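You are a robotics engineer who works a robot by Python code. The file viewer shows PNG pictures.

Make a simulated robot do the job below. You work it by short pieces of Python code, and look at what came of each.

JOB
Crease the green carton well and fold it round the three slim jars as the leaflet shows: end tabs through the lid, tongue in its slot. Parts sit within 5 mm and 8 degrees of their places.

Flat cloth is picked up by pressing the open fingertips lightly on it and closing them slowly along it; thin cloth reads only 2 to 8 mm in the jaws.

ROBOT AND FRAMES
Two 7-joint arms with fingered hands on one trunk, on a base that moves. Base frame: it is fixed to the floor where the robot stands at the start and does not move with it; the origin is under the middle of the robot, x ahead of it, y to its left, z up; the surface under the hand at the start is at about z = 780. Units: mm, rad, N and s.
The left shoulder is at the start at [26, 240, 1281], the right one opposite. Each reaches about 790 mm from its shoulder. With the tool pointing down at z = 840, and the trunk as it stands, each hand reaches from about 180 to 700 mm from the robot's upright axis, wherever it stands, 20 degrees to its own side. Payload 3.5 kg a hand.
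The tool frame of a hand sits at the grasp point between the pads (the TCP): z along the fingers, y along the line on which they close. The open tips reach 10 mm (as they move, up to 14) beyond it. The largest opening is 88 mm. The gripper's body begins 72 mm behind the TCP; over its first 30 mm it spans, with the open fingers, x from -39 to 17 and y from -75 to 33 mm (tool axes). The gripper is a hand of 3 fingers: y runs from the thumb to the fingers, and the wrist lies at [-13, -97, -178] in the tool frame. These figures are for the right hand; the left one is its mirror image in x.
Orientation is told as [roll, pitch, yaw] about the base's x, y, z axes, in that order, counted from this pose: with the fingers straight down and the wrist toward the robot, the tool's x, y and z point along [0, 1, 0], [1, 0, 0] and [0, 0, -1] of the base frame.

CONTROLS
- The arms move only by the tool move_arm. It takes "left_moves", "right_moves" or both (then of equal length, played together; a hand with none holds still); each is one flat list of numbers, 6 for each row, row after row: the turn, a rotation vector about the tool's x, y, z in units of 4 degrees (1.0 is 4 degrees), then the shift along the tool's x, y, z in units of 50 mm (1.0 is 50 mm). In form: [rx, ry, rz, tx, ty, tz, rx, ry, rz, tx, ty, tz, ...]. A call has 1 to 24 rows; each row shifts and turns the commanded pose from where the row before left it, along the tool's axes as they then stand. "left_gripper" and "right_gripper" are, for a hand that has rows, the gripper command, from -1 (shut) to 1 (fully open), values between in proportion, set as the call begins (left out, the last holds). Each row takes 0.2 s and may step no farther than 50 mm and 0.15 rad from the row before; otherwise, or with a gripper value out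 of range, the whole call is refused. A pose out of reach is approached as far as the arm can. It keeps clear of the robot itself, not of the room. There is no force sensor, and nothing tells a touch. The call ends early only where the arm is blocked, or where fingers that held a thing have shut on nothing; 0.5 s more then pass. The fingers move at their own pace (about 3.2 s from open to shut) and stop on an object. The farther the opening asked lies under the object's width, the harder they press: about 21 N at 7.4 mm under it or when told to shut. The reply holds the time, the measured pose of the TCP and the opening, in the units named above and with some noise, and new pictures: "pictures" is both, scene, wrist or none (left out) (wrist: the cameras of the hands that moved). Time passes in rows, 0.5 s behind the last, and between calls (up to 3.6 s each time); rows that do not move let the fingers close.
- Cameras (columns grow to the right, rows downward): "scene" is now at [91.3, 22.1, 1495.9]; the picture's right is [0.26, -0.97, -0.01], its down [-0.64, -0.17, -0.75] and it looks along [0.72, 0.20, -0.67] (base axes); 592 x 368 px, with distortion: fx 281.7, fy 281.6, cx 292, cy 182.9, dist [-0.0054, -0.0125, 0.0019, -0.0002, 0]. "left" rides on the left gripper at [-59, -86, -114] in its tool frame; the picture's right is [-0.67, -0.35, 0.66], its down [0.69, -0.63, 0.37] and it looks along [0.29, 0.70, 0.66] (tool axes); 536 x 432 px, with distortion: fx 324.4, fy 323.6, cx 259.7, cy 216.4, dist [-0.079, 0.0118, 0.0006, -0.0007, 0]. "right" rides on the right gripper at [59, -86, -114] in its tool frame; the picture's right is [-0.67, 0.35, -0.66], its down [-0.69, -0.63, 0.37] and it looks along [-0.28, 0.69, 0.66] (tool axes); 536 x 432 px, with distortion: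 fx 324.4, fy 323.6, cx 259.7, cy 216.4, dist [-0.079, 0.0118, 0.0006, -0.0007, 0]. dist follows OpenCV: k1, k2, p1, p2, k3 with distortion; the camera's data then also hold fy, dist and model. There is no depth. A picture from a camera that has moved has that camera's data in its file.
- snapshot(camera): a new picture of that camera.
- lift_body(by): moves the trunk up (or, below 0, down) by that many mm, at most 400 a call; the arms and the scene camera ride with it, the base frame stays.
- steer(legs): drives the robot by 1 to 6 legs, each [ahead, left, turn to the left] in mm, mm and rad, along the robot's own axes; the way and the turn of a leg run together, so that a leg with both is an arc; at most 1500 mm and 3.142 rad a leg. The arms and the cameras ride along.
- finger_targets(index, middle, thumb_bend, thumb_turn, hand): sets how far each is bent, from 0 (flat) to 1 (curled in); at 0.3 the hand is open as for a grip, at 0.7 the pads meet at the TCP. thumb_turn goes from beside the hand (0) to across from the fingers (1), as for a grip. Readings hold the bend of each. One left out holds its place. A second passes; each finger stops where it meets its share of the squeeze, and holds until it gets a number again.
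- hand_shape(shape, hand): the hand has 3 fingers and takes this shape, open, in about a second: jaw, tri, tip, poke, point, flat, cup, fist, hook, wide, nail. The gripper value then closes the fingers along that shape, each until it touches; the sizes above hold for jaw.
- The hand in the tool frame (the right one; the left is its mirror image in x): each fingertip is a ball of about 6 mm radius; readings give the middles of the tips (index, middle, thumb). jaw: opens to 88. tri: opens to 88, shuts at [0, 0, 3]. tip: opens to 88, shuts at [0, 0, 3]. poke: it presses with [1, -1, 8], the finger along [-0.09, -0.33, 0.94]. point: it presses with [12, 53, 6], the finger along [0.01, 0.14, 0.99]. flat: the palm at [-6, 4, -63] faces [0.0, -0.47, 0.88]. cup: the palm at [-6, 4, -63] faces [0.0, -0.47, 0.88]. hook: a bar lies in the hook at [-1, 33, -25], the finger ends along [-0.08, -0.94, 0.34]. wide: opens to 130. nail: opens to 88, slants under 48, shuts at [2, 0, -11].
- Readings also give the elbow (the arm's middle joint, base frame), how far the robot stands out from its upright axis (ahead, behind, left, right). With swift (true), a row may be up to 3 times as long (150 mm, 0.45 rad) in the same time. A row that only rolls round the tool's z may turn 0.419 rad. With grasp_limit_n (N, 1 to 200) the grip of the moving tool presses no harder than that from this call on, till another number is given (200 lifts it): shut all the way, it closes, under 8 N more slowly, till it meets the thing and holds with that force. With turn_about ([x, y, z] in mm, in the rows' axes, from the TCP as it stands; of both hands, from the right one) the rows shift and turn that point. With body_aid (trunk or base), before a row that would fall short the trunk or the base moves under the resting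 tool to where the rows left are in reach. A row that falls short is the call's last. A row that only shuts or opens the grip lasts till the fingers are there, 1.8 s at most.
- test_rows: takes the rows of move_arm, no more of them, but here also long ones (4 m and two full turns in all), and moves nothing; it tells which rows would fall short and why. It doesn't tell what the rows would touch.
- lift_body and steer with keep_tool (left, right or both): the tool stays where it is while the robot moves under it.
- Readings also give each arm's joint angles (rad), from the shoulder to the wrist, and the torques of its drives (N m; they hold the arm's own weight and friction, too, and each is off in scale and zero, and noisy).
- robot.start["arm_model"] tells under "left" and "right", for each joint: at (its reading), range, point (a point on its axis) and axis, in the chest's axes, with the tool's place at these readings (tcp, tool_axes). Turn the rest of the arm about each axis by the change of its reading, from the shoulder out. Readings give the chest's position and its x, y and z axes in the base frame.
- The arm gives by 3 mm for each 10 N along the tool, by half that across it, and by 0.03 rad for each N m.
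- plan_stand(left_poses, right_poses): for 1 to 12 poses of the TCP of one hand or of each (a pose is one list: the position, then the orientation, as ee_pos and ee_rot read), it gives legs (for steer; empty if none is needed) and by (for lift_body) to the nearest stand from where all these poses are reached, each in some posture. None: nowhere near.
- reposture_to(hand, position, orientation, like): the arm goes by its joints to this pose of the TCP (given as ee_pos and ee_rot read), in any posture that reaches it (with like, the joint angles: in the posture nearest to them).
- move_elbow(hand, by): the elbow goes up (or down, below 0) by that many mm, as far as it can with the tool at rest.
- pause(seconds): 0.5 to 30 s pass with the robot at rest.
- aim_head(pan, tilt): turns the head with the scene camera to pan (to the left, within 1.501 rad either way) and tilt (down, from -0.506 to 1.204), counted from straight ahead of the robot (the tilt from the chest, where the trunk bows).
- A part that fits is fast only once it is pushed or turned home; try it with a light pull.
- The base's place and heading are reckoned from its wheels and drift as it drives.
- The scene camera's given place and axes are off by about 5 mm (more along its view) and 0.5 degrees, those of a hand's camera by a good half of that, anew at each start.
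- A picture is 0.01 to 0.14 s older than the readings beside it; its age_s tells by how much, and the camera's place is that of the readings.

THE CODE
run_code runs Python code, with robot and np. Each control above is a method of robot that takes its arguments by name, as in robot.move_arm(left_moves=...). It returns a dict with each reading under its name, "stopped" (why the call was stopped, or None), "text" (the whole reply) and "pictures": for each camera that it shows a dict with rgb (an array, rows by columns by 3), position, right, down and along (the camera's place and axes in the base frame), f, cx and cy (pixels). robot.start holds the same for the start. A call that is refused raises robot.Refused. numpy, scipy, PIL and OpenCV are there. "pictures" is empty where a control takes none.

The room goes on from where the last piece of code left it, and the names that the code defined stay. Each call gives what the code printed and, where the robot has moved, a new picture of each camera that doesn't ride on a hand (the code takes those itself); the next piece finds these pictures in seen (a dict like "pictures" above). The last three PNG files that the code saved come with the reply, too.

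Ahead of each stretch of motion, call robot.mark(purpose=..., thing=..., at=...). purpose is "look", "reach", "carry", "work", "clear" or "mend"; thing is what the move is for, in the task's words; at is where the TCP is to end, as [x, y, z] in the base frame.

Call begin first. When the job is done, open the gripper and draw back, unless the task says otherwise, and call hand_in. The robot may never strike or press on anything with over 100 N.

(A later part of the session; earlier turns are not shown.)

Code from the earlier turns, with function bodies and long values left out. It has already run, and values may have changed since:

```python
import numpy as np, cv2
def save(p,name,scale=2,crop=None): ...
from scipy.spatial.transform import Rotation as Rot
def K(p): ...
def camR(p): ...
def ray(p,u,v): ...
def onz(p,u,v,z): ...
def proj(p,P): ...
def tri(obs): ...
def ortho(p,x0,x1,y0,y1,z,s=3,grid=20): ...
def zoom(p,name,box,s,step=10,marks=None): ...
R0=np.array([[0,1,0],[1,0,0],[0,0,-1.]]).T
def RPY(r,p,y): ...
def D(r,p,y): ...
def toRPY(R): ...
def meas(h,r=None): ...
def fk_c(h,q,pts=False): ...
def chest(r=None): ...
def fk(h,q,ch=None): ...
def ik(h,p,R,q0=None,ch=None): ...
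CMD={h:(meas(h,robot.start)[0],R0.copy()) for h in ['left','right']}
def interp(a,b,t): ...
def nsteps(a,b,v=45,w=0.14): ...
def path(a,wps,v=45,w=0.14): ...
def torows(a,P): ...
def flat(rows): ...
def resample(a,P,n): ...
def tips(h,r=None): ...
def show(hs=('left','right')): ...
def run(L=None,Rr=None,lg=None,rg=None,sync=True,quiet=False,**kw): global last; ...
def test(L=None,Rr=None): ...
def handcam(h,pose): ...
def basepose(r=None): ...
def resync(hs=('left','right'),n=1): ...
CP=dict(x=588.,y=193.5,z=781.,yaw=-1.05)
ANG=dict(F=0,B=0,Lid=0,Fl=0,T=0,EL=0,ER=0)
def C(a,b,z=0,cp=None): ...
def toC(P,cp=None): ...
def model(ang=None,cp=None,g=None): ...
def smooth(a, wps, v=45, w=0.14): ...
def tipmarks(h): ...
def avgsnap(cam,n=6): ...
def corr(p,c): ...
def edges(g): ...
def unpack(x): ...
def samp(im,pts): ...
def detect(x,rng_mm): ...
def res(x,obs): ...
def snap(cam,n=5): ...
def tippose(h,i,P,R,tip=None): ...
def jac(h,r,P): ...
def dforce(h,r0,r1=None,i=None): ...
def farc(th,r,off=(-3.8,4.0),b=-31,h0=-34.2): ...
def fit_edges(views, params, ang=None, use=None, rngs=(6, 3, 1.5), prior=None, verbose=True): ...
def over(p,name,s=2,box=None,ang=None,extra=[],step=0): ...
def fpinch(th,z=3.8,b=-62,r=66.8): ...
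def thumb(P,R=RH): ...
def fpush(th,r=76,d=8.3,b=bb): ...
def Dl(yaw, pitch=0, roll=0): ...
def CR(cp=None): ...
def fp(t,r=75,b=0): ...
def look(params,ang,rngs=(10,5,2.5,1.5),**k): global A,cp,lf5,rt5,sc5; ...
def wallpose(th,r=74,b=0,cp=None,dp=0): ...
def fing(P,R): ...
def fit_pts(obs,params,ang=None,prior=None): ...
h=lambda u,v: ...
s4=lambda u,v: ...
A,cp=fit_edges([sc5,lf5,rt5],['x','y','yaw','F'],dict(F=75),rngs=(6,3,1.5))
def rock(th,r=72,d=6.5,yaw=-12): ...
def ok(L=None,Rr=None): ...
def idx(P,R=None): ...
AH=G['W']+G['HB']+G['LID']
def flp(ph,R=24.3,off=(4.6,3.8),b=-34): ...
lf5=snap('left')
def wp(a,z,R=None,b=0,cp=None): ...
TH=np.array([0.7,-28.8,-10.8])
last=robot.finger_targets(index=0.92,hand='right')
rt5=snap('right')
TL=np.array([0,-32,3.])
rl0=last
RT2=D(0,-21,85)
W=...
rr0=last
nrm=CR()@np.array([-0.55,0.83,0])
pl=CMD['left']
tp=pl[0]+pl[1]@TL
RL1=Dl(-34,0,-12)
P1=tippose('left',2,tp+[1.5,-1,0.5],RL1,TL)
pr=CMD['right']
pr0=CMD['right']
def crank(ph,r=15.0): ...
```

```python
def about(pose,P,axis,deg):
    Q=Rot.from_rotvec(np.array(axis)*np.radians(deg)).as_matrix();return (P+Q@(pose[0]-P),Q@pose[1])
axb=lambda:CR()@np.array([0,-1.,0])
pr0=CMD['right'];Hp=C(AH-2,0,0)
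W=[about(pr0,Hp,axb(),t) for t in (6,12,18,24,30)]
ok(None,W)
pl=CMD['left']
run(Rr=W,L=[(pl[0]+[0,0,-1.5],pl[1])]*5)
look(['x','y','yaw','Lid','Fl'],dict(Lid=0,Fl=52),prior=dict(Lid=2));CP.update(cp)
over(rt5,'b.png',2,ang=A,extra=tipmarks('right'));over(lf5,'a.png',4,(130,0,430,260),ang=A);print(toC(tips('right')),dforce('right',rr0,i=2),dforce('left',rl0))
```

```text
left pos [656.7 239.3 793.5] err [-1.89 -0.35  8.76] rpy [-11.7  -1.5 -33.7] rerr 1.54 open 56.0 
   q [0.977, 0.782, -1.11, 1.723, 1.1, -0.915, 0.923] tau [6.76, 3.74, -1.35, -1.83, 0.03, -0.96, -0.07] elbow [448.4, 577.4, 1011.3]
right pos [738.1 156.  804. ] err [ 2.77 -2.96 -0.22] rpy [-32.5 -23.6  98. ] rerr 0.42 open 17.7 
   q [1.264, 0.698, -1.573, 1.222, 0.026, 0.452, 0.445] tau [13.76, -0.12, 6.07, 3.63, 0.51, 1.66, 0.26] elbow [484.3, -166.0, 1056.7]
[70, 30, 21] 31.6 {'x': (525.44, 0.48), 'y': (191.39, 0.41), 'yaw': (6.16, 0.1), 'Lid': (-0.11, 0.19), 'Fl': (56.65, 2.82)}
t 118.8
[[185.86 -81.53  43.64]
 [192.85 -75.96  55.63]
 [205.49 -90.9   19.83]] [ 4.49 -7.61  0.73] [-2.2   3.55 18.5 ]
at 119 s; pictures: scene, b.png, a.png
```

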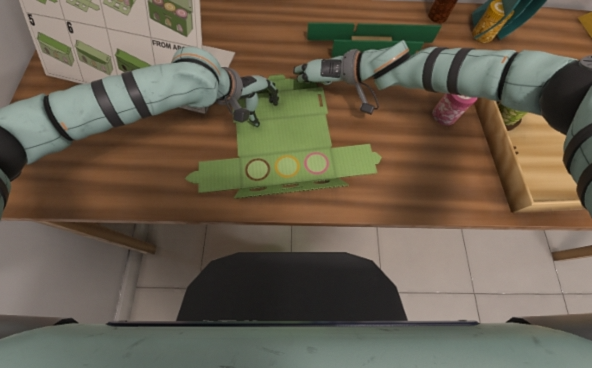

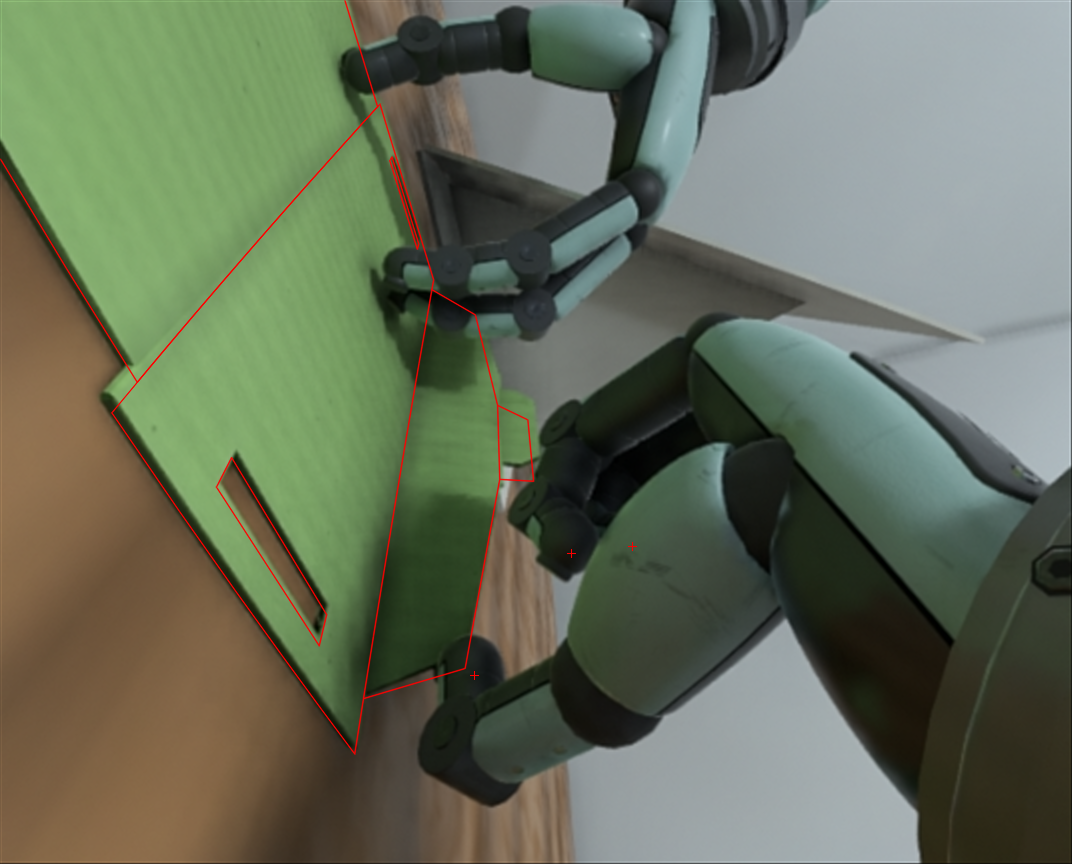

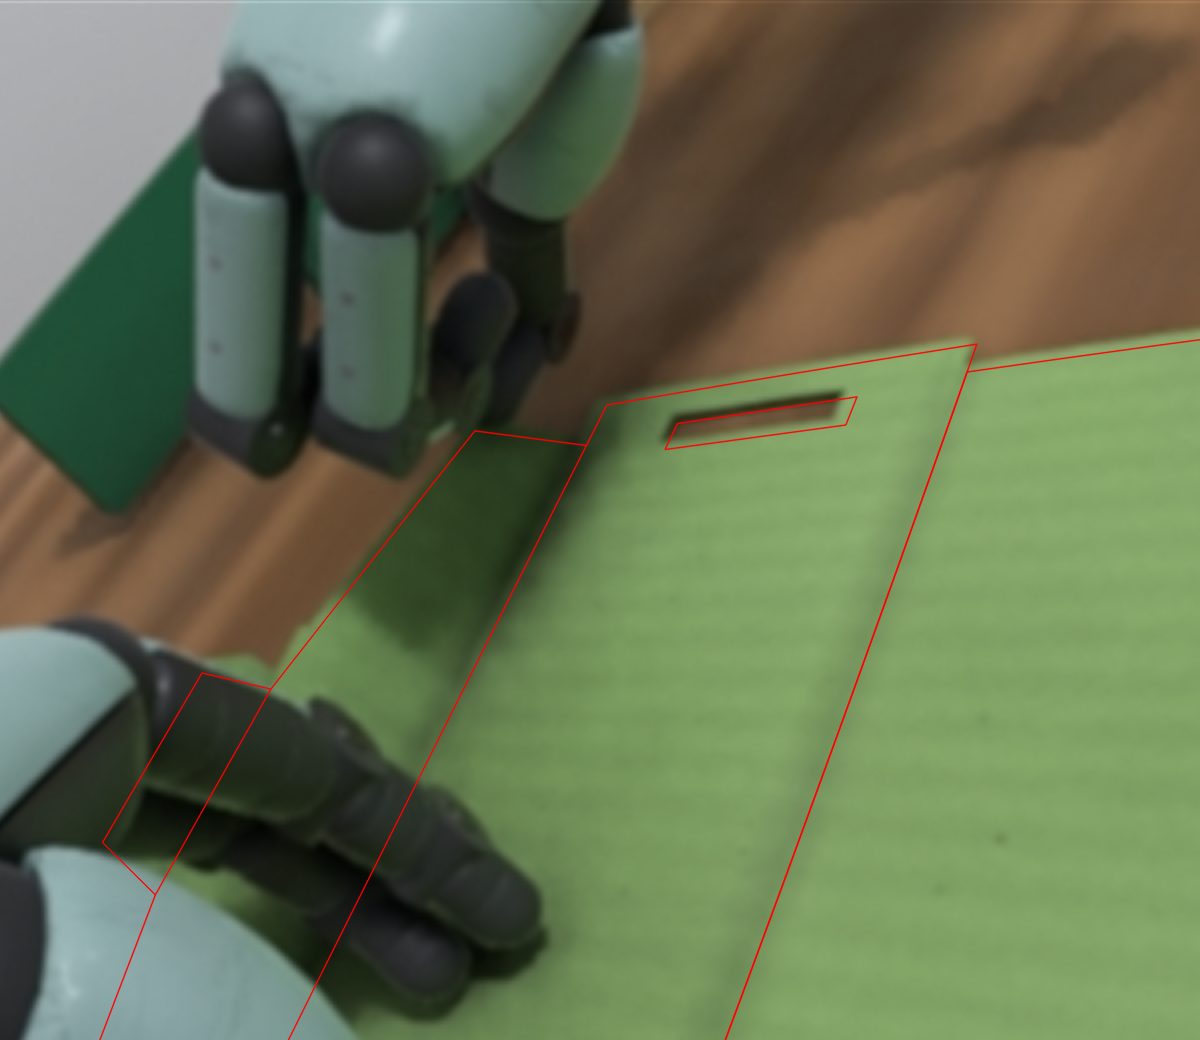

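```python
pr0=CMD['right'];Hp=C(AH-2,0,0)
p1=about(pr0,Hp,axb(),5);tp=p1[0]+p1[1]@TH
W=[p1]+[(p1[0]+about((tp,R0),Hp,axb(),t)[0]-tp,p1[1]) for t in (6,12,17)]
run(Rr=W,quiet=True);print(dforce('right',rr0,i=2))
lf5=snap('left');zoom(lf5,'c.png',(130,0,430,260),3,0)
pr=CMD['right']
run(Rr=path(pr,[(pr[0]+CR()@np.array([14,-14,-3]),pr[1]),],7))
print(dforce('right',rr0,i=2))
look(['x','y','yaw','Lid','Fl'],dict(Lid=0,Fl=35),prior=dict(Lid=2));CP.update(cp)
over(rt5,'b.png',2,ang=A,extra=tipmarks('right'));over(lf5,'a.png',4,(130,0,430,260),ang=A);
```

```text
[ 3.2  -6.28  4.04]
right pos [744.7 145.5 801.3] err [ 1.91 -0.18 -0.13] rpy [-37.9 -23.6  99.9] rerr 0.23 open 14.9 
   q [1.189, 0.71, -1.484, 1.216, 0.0, 0.457, 0.333] tau [13.35, 4.56, 5.26, 0.49, 0.2, 0.29, -0.02] elbow [475.8, -174.2, 1040.0]
[-0.84 -2.13  2.9 ]
[81, 29, 21] 27.1 {'x': (522.1, 0.43), 'y': (197.03, 0.43), 'yaw': (4.66, 0.1), 'Lid': (-0.0, 0.17), 'Fl': (34.98, 1.11)}
t 121.9
at 122 s; pictures: scene, c.png, b.png, a.png
```

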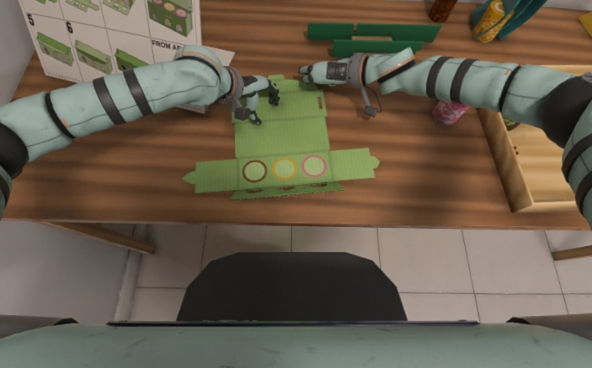

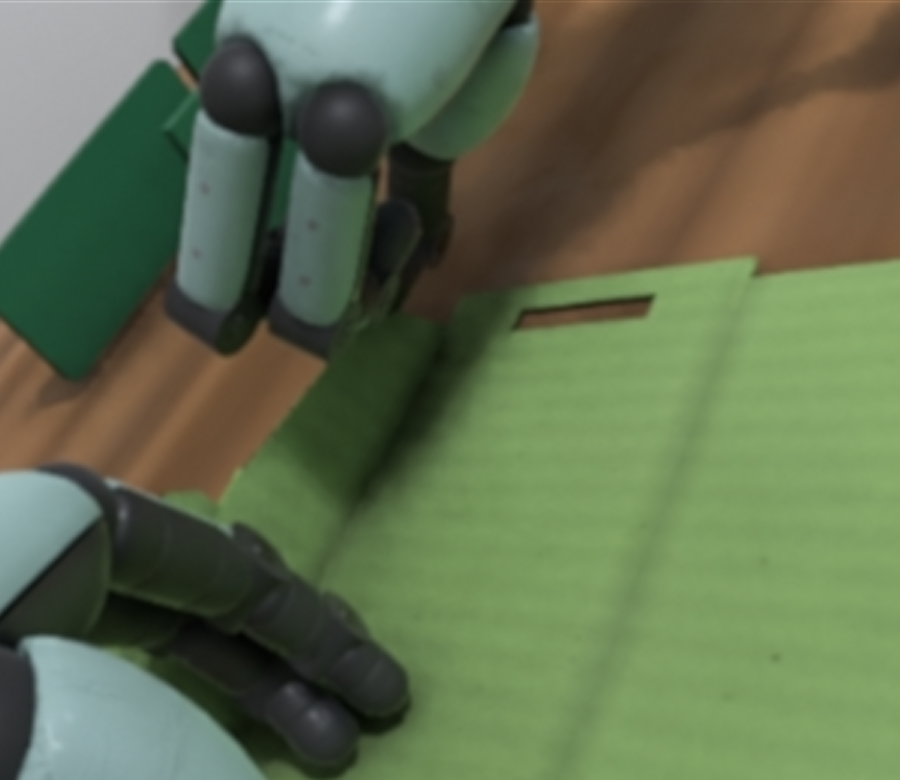

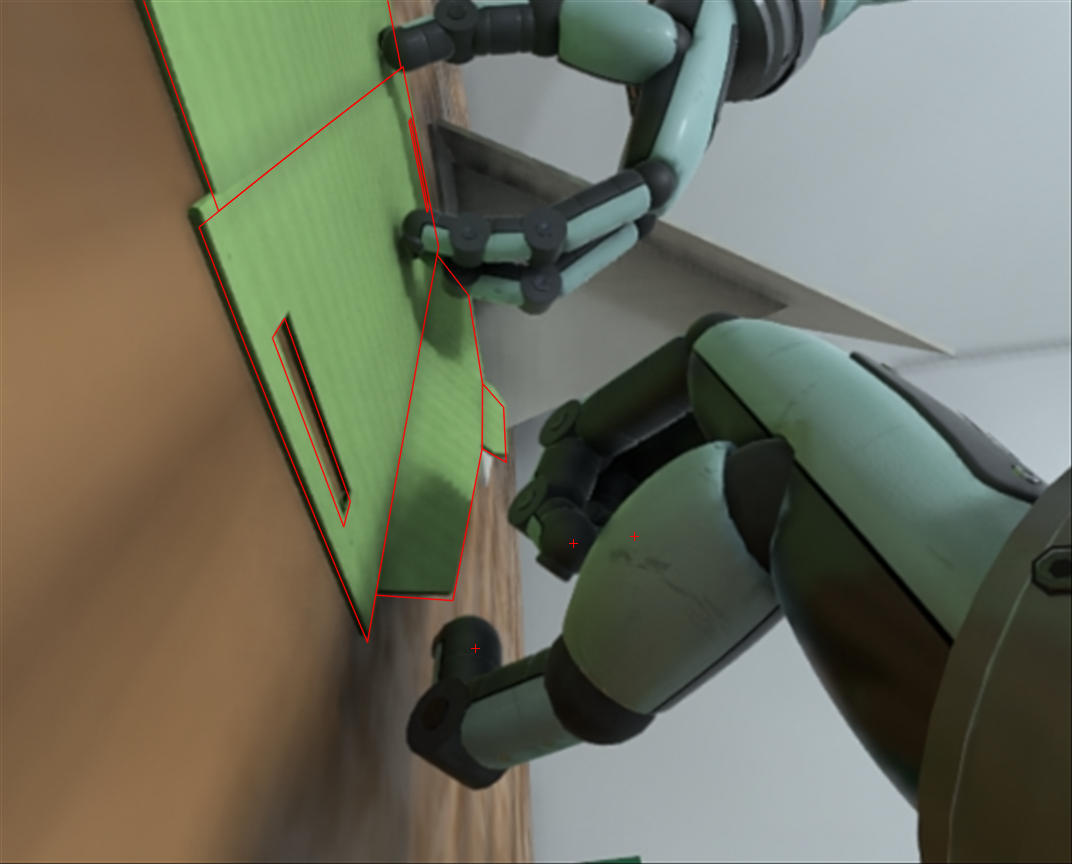

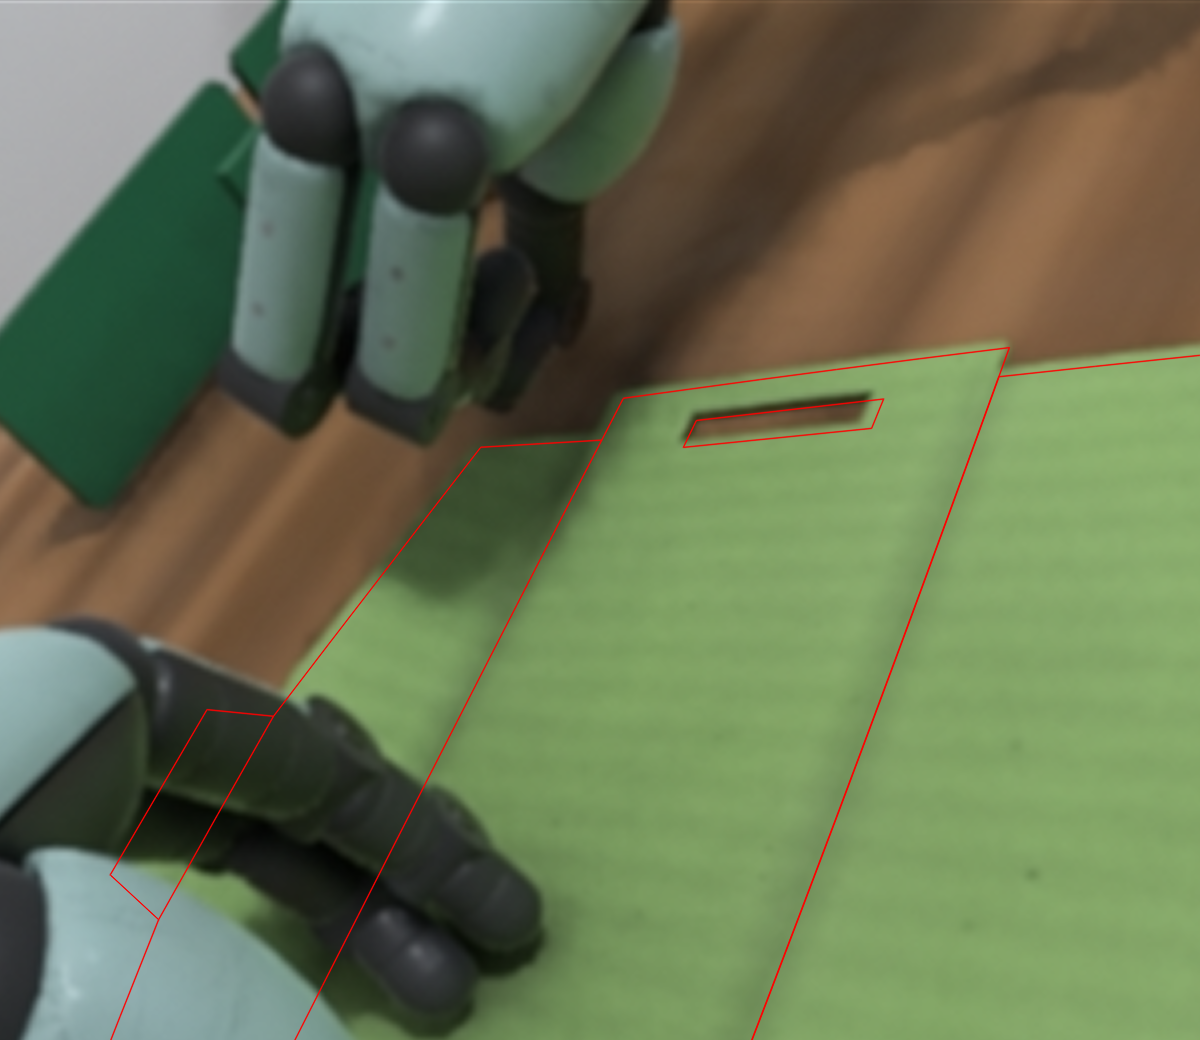

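```python
ANG['Fl']=35;CP.update(x=521.5,y=196.5,yaw=4.7)
CMD['right']=meas('right')
pr=CMD['right'];pl=CMD['left']
RB=D(0,18,1);FT=np.array([-1.6,49.5,2.7])
RL=Dl(-31,1,-13);PL=(C(133,70,6.5),RL)
WR=[(pr[0]+[-5,-15,40],D(-15,-12,80))]
WR2=[fing(C(AH+40,-70,70),D(0,10,35)),fing(C(AH+40,-39,25),RB)]
WL=[(pl[0]+[0,0,24],pl[1]),(PL[0]+[0,0,18],RL)]
ok(WL,WR+WR2[:1])
robot.mark(purpose='reach',thing='green carton: flap',at=list(fing(C(AH+32,-38,7),RB)[0]))
run(Rr=path(pr,WR,15,0.11),L=smooth(pl,WL,12),quiet=True)
last=robot.hand_shape(shape='jaw',hand='right')
ok(None,WR2)
run(Rr=smooth(CMD['right'],WR2,20,0.12));rl0=rr0=last
look(['x','y','yaw','Fl'],{});CP.update(cp)
PL=(C(133,70,6.5),RL)
run(L=path(CMD['left'],[PL],5),Rr=path(CMD['right'],[fing(C(AH+36,-38,12),RB),fing(C(AH+30,-38,7.5),RB)],7))
print(toC(tips('left')),toC(tips('right')),dforce('left',rl0),dforce('right',rr0,i=0),last['right_fingertips'])
look(['x','y','yaw','Fl'],{});CP.update(cp)
over(rt5,'b.png',2,ang=A,extra=tipmarks('right'));over(lf5,'a.png',4,(130,0,430,260),ang=A);
```

```text
Traceback (most recent call last):
  File "code57", line 14, in <module>
    ok(None,WR2)
    ~~^^^^^^^^^^
  File "code42", line 6, in ok
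    assert 'every row' in t,t
           ^^^^^^^^^^^^^^^^
AssertionError: right hand would fall short: row 2 (row 2: joint 3, 7 at its end (1 is at the shoulder); short by 64.0 mm and 0.559 rad; another posture of the arm reaches the last pose; with body_aid the robot looks for a place from which the rows are in reach)
right fingertips at the last pose, as now bent (base frame): [[760.0, 184.0, 805.0], [756.0, 170.0, 806.0], [667.0, 178.0, 838.0]]
at 125 s; pictures: scene
```

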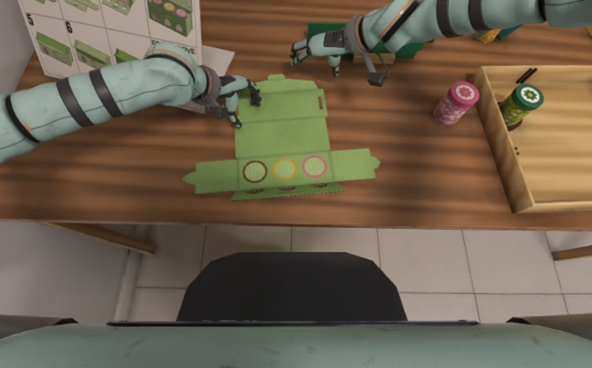

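```python
show()
tgt=fing(C(AH+38,-48,60),D(0,16,6))
q0=np.array(last['right_joint angles'])
def jcheck(h,q0,q1,n=6):
    for s in np.linspace(0,1,n):
        p,R,P=fk(h,q0+(q1-q0)*s);print(round(s,2),p.round(),np.degrees(toRPY(R)).round(),(np.array(last[h+'_fingertips'])@R.T+p)[:,2].round(),P[3].round(),P[5].round())
for seed in ([1.8,0.6,-1.9,1.3,1.9,-1.0,1.1],[1.2,0.5,-1.2,1.3,1.2,-1.6,1.1]):
    q1,e=ik('right',*tgt,seed);print(q1,e);jcheck('right',q0,q1)
```

```text
left pos [646.5 277.1 805.7] err [-1.82 -0.06  0.4 ] rpy [-12.7   1.  -31.2] rerr 0.28 open 52.2 
   q [0.958, 0.904, -1.089, 1.822, 1.173, -0.942, 0.956] tau [15.36, 5.78, 4.59, 1.6, 0.05, 0.23, -0.04] elbow [436.0, 607.4, 1027.4]
right pos [738.8 131.2 840.5] err [-0.9  0.7 -0.8] rpy [-14.8 -11.6  80.4] rerr 0.64 open 83.0 
   q [1.705, 0.728, -2.044, 1.384, 0.225, 0.257, 1.009] tau [14.51, 4.44, 4.79, -1.55, 0.13, 0.19, 0.0] elbow [512.7, -141.1, 1173.4]
[ 1.85  0.48 -1.95  1.33  1.8  -0.97  1.46] 0.005450211902942246
0.0 [738. 132. 843.] [-15. -12.  80.] [849. 850. 832.] [ 514. -140. 1174.] [683.   9. 995.]
0.2 [766. 148. 858.] [-11. -14.  63.] [865. 866. 845.] [ 519. -123. 1178.] [ 685.   37. 1007.]
0.4 [779. 155. 864.] [ -6. -11.  46.] [870. 869. 853.] [ 523. -106. 1184.] [ 685.   65. 1019.]
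0.6 [775. 157. 863.] [-1. -5. 30.] [864. 863. 858.] [ 525.  -89. 1189.] [ 682.   93. 1031.]
0.8 [753. 160. 859.] [ 1.  4. 17.] [852. 851. 862.] [ 526.  -71. 1194.] [ 678.  121. 1043.]
1.0 [714. 165. 857.] [ 0. 16.  6.] [840. 841. 870.] [ 527.  -54. 1199.] [ 672.  148. 1055.]
[ 1.3   0.44 -1.06  1.33  1.4  -1.68  1.48] 0.0020605532107326875
0.0 [738. 132. 843.] [-15. -12.  80.] [849. 850. 832.] [ 514. -140. 1174.] [683.   9. 995.]
0.2 [774. 169. 859.] [-15. -17.  62.] [869. 870. 844.] [ 518. -128. 1149.] [678.  57. 999.]
0.4 [791. 182. 867.] [ -9. -17.  43.] [877. 877. 852.] [ 519. -117. 1125.] [ 673.   96. 1008.]
0.6 [784. 181. 864.] [ -3. -10.  25.] [870. 869. 855.] [ 518. -106. 1101.] [ 669.  125. 1022.]
0.8 [755. 174. 858.] [-0.  2. 13.] [853. 853. 859.] [ 514.  -97. 1077.] [ 669.  142. 1039.]
1.0 [714. 165. 857.] [ 0. 16.  6.] [840. 841. 870.] [ 508.  -88. 1054.] [ 672.  148. 1055.]
at 125 s; pictures: none, as the robot has not moved
```

```python
def repost(h,pose,like):
    global last
    last=robot.reposture_to(hand=h,position=[float(v) for v in pose[0]],orientation=[float(v) for v in toRPY(pose[1])],like=[float(v) for v in like])
    CMD[h]=(np.array(pose[0],float),pose[1]);print(last['stopped']);show([h])
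repost('right',tgt,q1);rl0=rr0=last
look(['x','y','yaw','Fl'],{});CP.update(cp)
PL=(C(134,70,6.5),RL)
run(L=path(CMD['left'],[PL],5),Rr=path(CMD['right'],[fing(C(AH+36,-38,14),RB)+(12,),fing(C(AH+30,-38,7.5),RB)+(5,)]))
print(toC(tips('left')),toC(tips('right')),dforce('left',rl0),dforce('right',rr0,i=0),last['right_fingertips'])
look(['x','y','yaw','Fl'],{});CP.update(cp)
over(rt5,'b.png',2,ang=A,extra=tipmarks('right'));over(lf5,'a.png',4,(130,0,430,260),ang=A);
```

```text
None
right pos [715.2 164.9 857. ] err [ 0.91  0.17 -0.04] rpy [ 0.1 16.   5.8] rerr 0.18 open 87.2 
   q [1.302, 0.442, -1.052, 1.337, 1.405, -1.689, 1.492] tau [14.89, 2.83, 4.89, 1.93, -0.07, 0.03, -0.04] elbow [508.0, -88.8, 1057.5]
[91, 30, 22] 30.3 {'x': (522.43, 0.38), 'y': (196.07, 0.37), 'yaw': (4.63, 0.09), 'Fl': (42.16, 1.52)}
t 127.4
left pos [649.1 275.6 793.7] err [-1.25 -1.05  6.4 ] rpy [-12.7  -0.2 -31.2] rerr 1.24 open 51.7 
   q [0.934, 0.881, -1.089, 1.785, 1.129, -0.902, 0.929] tau [4.82, 5.48, -1.66, -0.42, 0.39, -1.16, -0.06] elbow [432.8, 602.7, 1019.6]
right pos [707.1 177.4 806.6] err [ 0.21 -0.02  0.43] rpy [ 0.  18.   1.2] rerr 0.2 open 87.2 
   q [1.253, 0.351, -1.093, 1.215, 1.326, -1.623, 1.531] tau [14.62, 2.05, 4.76, 1.98, -0.17, 0.09, 0.0] elbow [498.2, -69.5, 1030.1]
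[[154.85  46.62  10.91]
 [162.05  57.76   7.82]
 [105.66  88.85  10.56]] [[227.65 -31.5    7.65]
 [228.26 -45.56   7.91]
 [134.52 -29.63  40.6 ]] [ 1.79  1.45 17.35] [-0.98 -0.38  0.76] [[4.7, 48.3, 3.4], [-9.3, 49.6, 2.7], [1.0, -50.4, 0.8]]
[82, 27, 16] 20.4 {'x': (520.52, 0.4), 'y': (196.4, 0.37), 'yaw': (4.76, 0.1), 'Fl': (40.52, 1.88)}
t 129.8
at 130 s; pictures: scene, b.png, a.png
```

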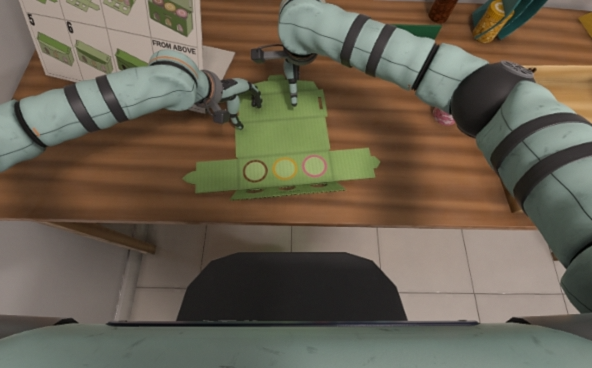

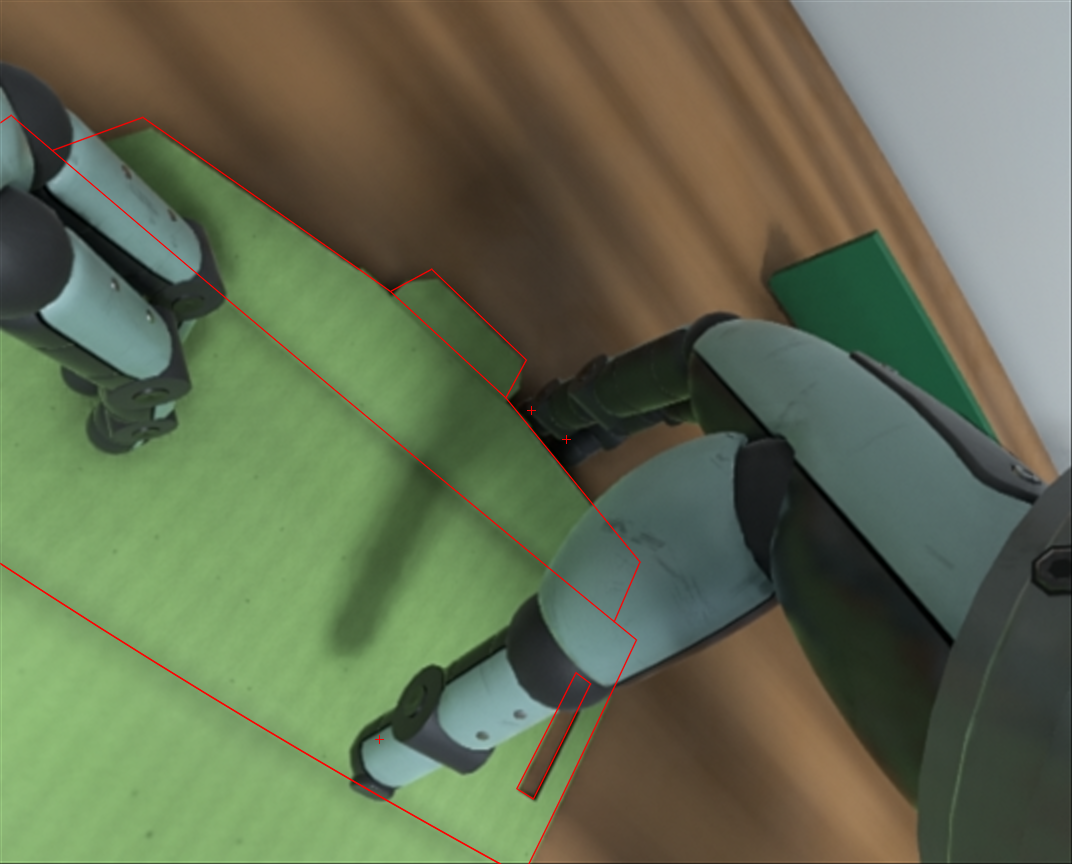

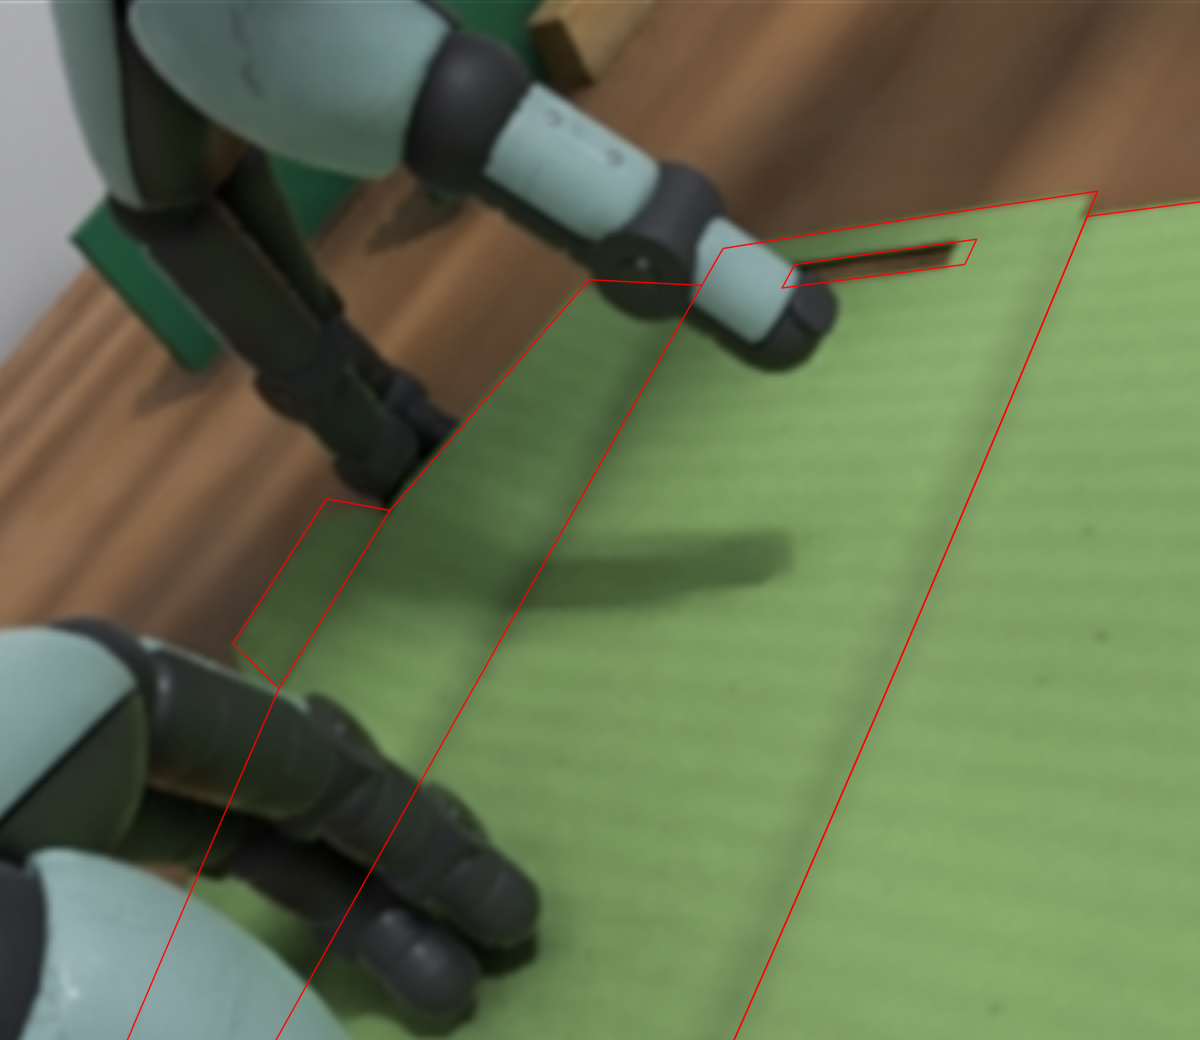

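```python
CP['x']=521.3
def flp(ph,s=20,d=8,b=-39,R=None):
    t=np.radians(ph);return fing(C(AH+s*np.cos(t)+d*np.sin(t),b,s*np.sin(t)-d*np.cos(t)),RB if R is None else R)
robot.mark(purpose='work',thing='green carton: crease the flap',at=list(flp(120)[0]))
rr0=last
run(Rr=[fing(C(AH+25,-39,8),RB)]+[flp(t,s) for t,s in ((47,20),(62,19.5),(78,20),(94,20),(108,20),(116,20))])
look(['x','y','yaw','Fl','Lid'],dict(Fl=110),prior=dict(Lid=2));CP.update(cp)
print(toC(tips('right')),dforce('right',rr0,i=0))
over(rt5,'b.png',4,(100,100,400,360),ang=A,extra=tipmarks('right'));over(lf5,'a.png',4,(130,0,430,260),ang=A);
```

```text
right pos [673.6 173.4 822. ] err [-0.82 -1.25  1.85] rpy [ 0.  17.8  1.3] rerr 0.32 open 86.9 
   q [1.23, 0.422, -1.103, 1.426, 1.368, -1.735, 1.686] tau [13.11, 1.59, 4.87, 2.16, 0.34, 0.2, -0.04] elbow [494.8, -94.3, 1029.1]
[83, 25, 10] 24.3 {'x': (521.29, 0.5), 'y': (196.08, 0.38), 'yaw': (4.75, 0.11), 'Fl': (109.67, 0.62), 'Lid': (-0.33, 0.34)}
t 131.6
[[196.29 -33.03  24.36]
 [196.38 -46.86  22.7 ]
 [101.83 -31.28  55.86]] [ 2.09 -0.32  0.8 ]
at 132 s; pictures: scene, b.png, a.png
```

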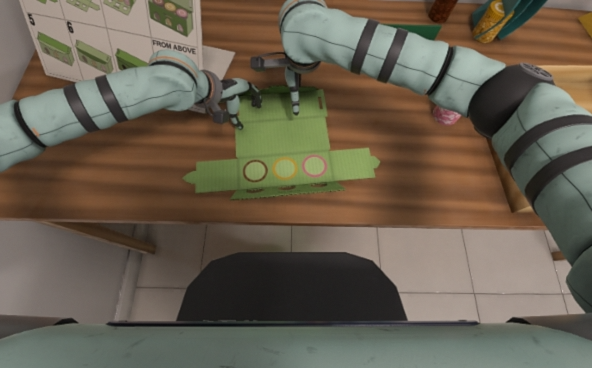

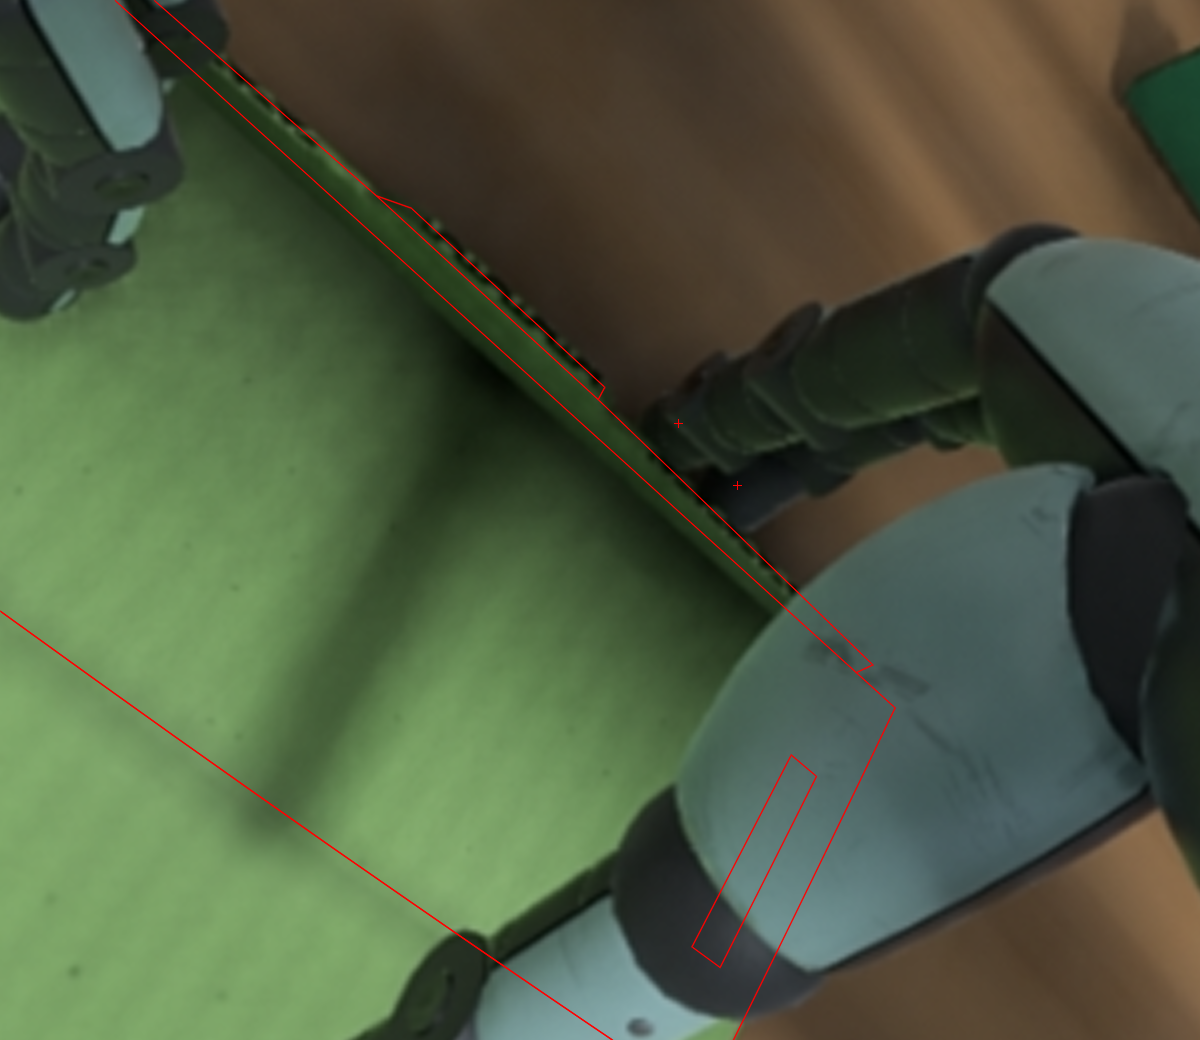

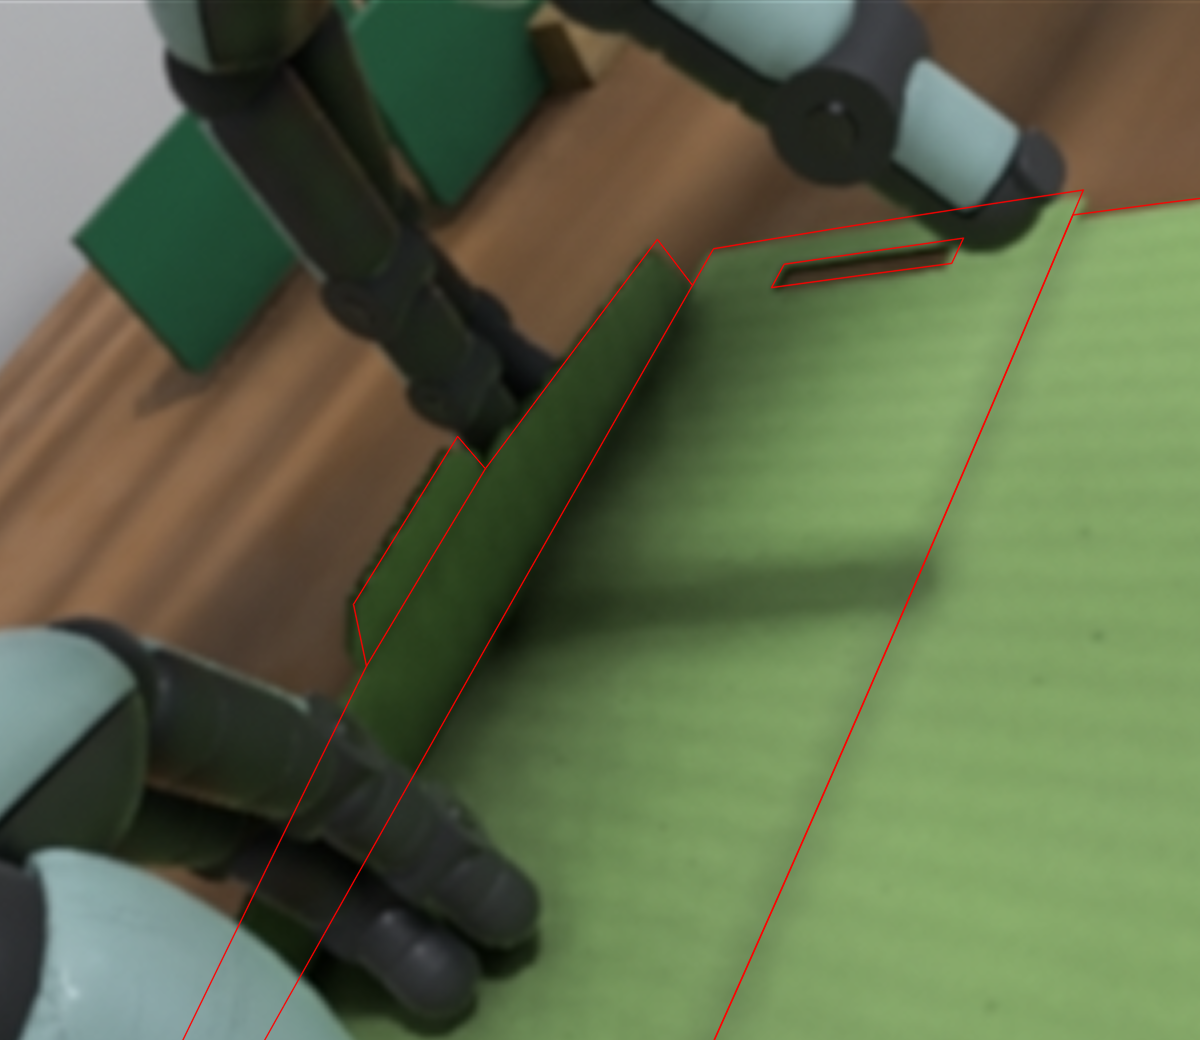

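```python
run(Rr=[flp(124,19.5),flp(131,19),flp(134,19)])
look(['x','y','yaw','Fl','Lid'],dict(Fl=120),prior=dict(Lid=2));CP.update(cp)
print(toC(tips('right')),dforce('right',rr0,i=0))
over(rt5,'b.png',4,(100,100,400,360),ang=A,extra=tipmarks('right'));over(lf5,'a.png',4,(130,0,430,260),ang=A);
```

```text
right pos [669.1 173.3 819.5] err [ 0.54 -0.51  1.61] rpy [ 0.  17.8  1.3] rerr 0.32 open 84.9 
   q [1.22, 0.431, -1.108, 1.449, 1.365, -1.738, 1.702] tau [12.64, 2.56, 4.8, 2.39, 0.34, -0.02, -0.06] elbow [496.5, -92.6, 1028.3]
[75, 23, 5] 19.0 {'x': (522.0, 0.8), 'y': (196.57, 0.39), 'yaw': (4.61, 0.12), 'Fl': (129.45, 1.08), 'Lid': (-0.82, 0.42)}
t 132.9
[[187.21 -33.11  21.85]
 [189.68 -47.47  21.  ]
 [ 96.09 -32.38  53.42]] [2.97 0.99 0.  ]
at 133 s; pictures: scene, b.png, a.png
```

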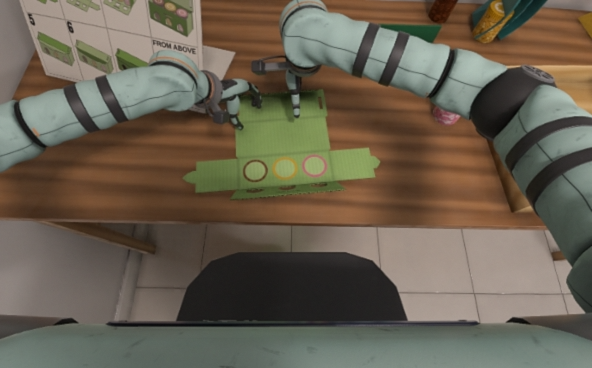

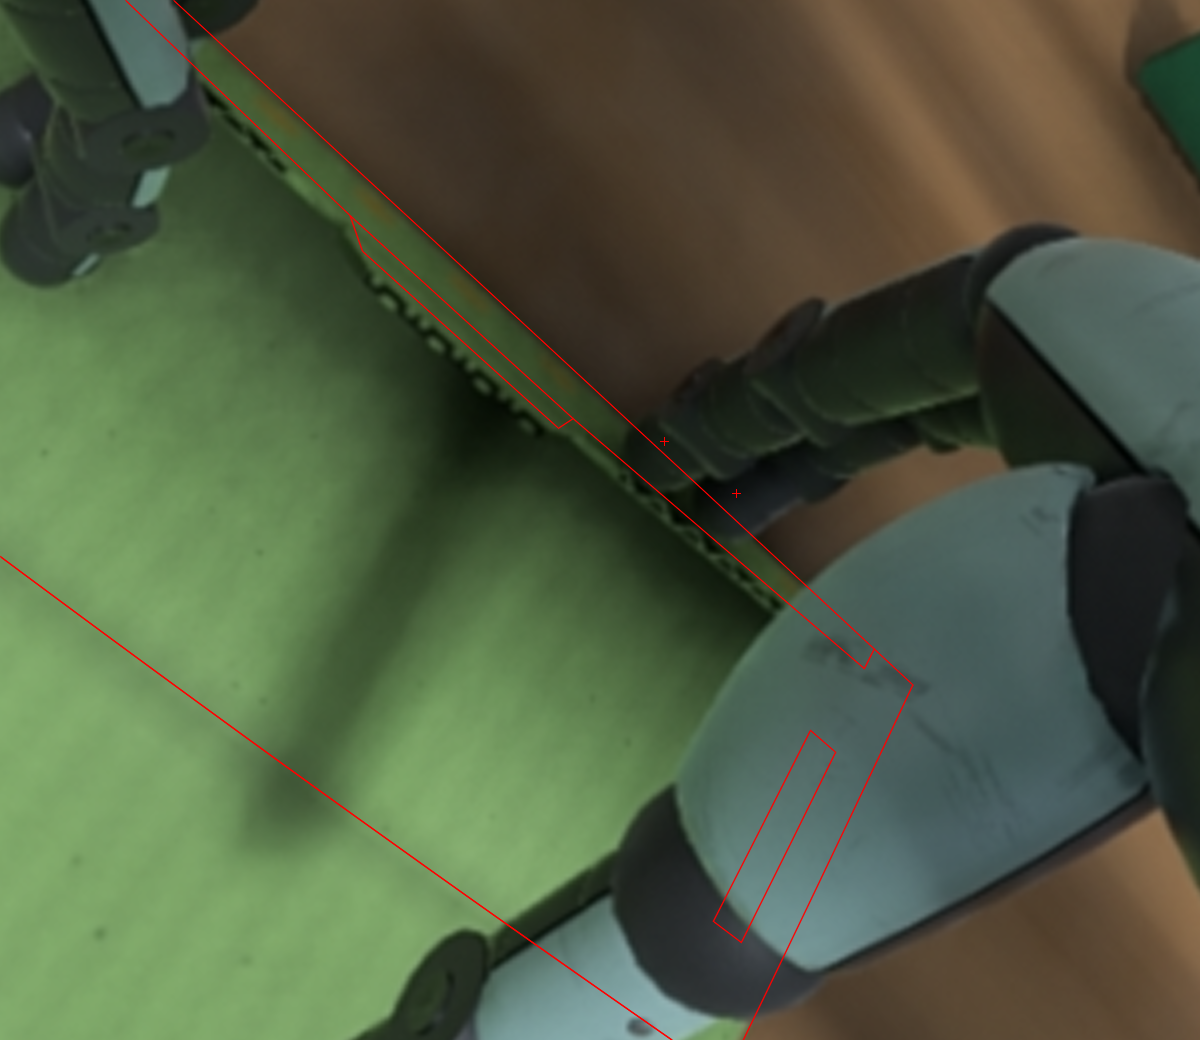

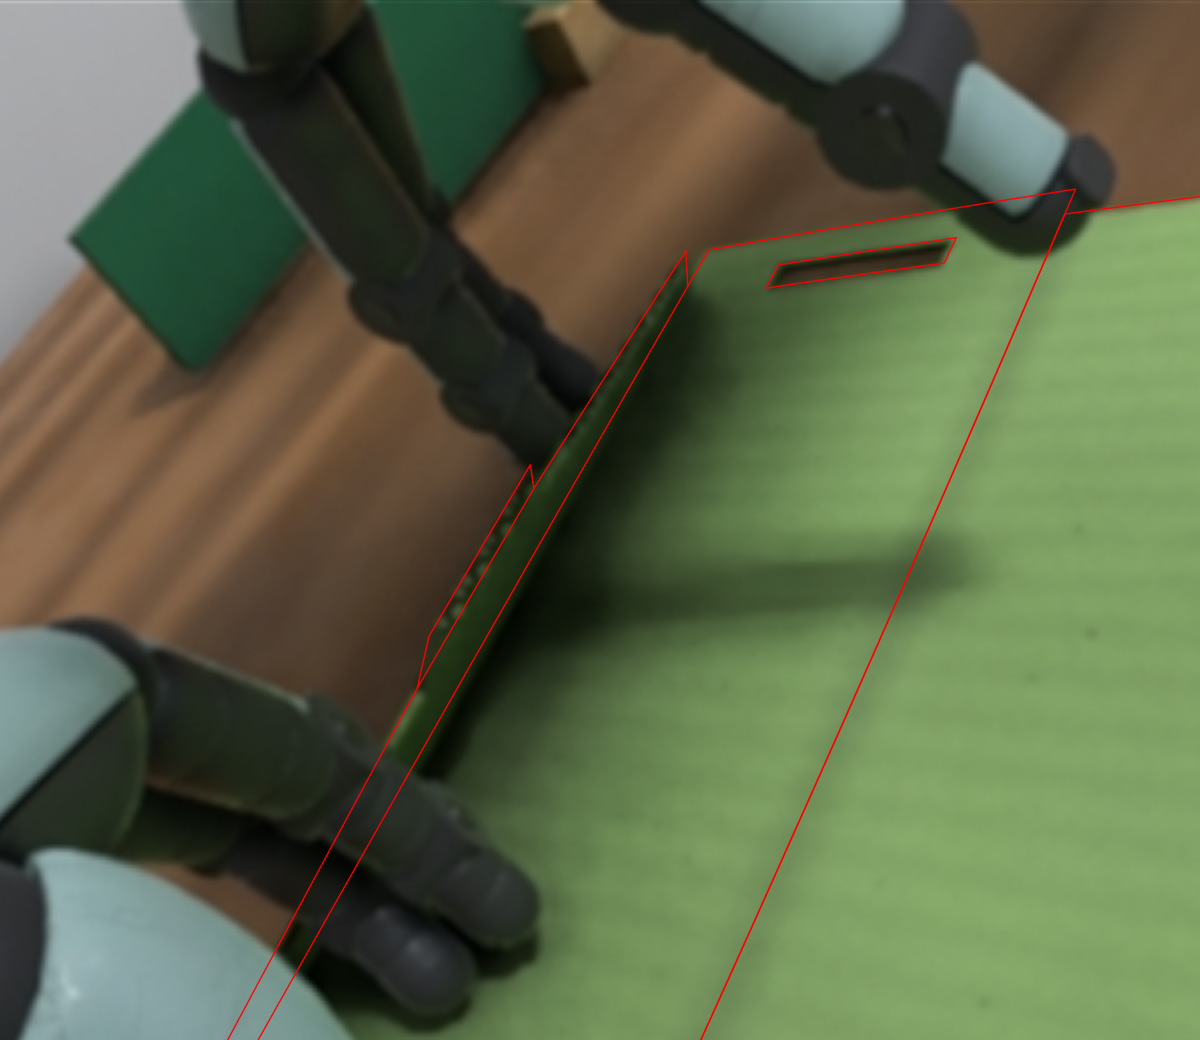

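```python
pl=CMD['left'];bk=CR()@np.array([-17,4,0])
run(L=[(pl[0]+[0,0,6],pl[1]),(pl[0]+bk*0.2+[0,0,12],pl[1]),(pl[0]+bk*0.9+[0,0,12],pl[1]),(pl[0]+bk+[0,0,6],pl[1]),(pl[0]+bk+[0,0,1],pl[1])],quiet=True)
look(['x','y','yaw'],dict(Fl=131));CP.update(cp)
run(Rr=[flp(t,18.5) for t in (140,150,160,168)])
print(toC(tips('right')),dforce('right',rr0,i=0),dforce('left',rl0))
look(['x','y','yaw'],dict(Fl=165));CP.update(cp)
over(rt5,'b.png',4,(100,100,400,360),ang=A,extra=tipmarks('right'));over(lf5,'a.png',4,(100,0,400,260),ang=A);
```

```text
[16, 5, 1] 12.2 {'x': (518.87, 0.76), 'y': (199.71, 0.73), 'yaw': (5.56, 0.27)}
t 134.4
right pos [658.8 177.7 810.5] err [ 1.31 -1.61  0.16] rpy [-0.1 17.9  1.2] rerr 0.26 open 88.2 
   q [1.203, 0.419, -1.126, 1.466, 1.346, -1.74, 1.733] tau [13.24, 2.31, 5.66, 1.92, -0.14, 0.05, -0.06] elbow [493.6, -91.4, 1025.0]
[[183.95 -33.01  12.91]
 [181.9  -47.7   11.33]
 [ 89.45 -32.23  43.75]] [ 0.3   0.25 -0.05] [ 0.68  0.56 14.29]
[16, 2, 1] 7.2 {'x': (516.84, 1.01), 'y': (203.58, 0.72), 'yaw': (5.06, 0.32)}
t 136.0
at 136 s; pictures: scene, b.png, a.png
```

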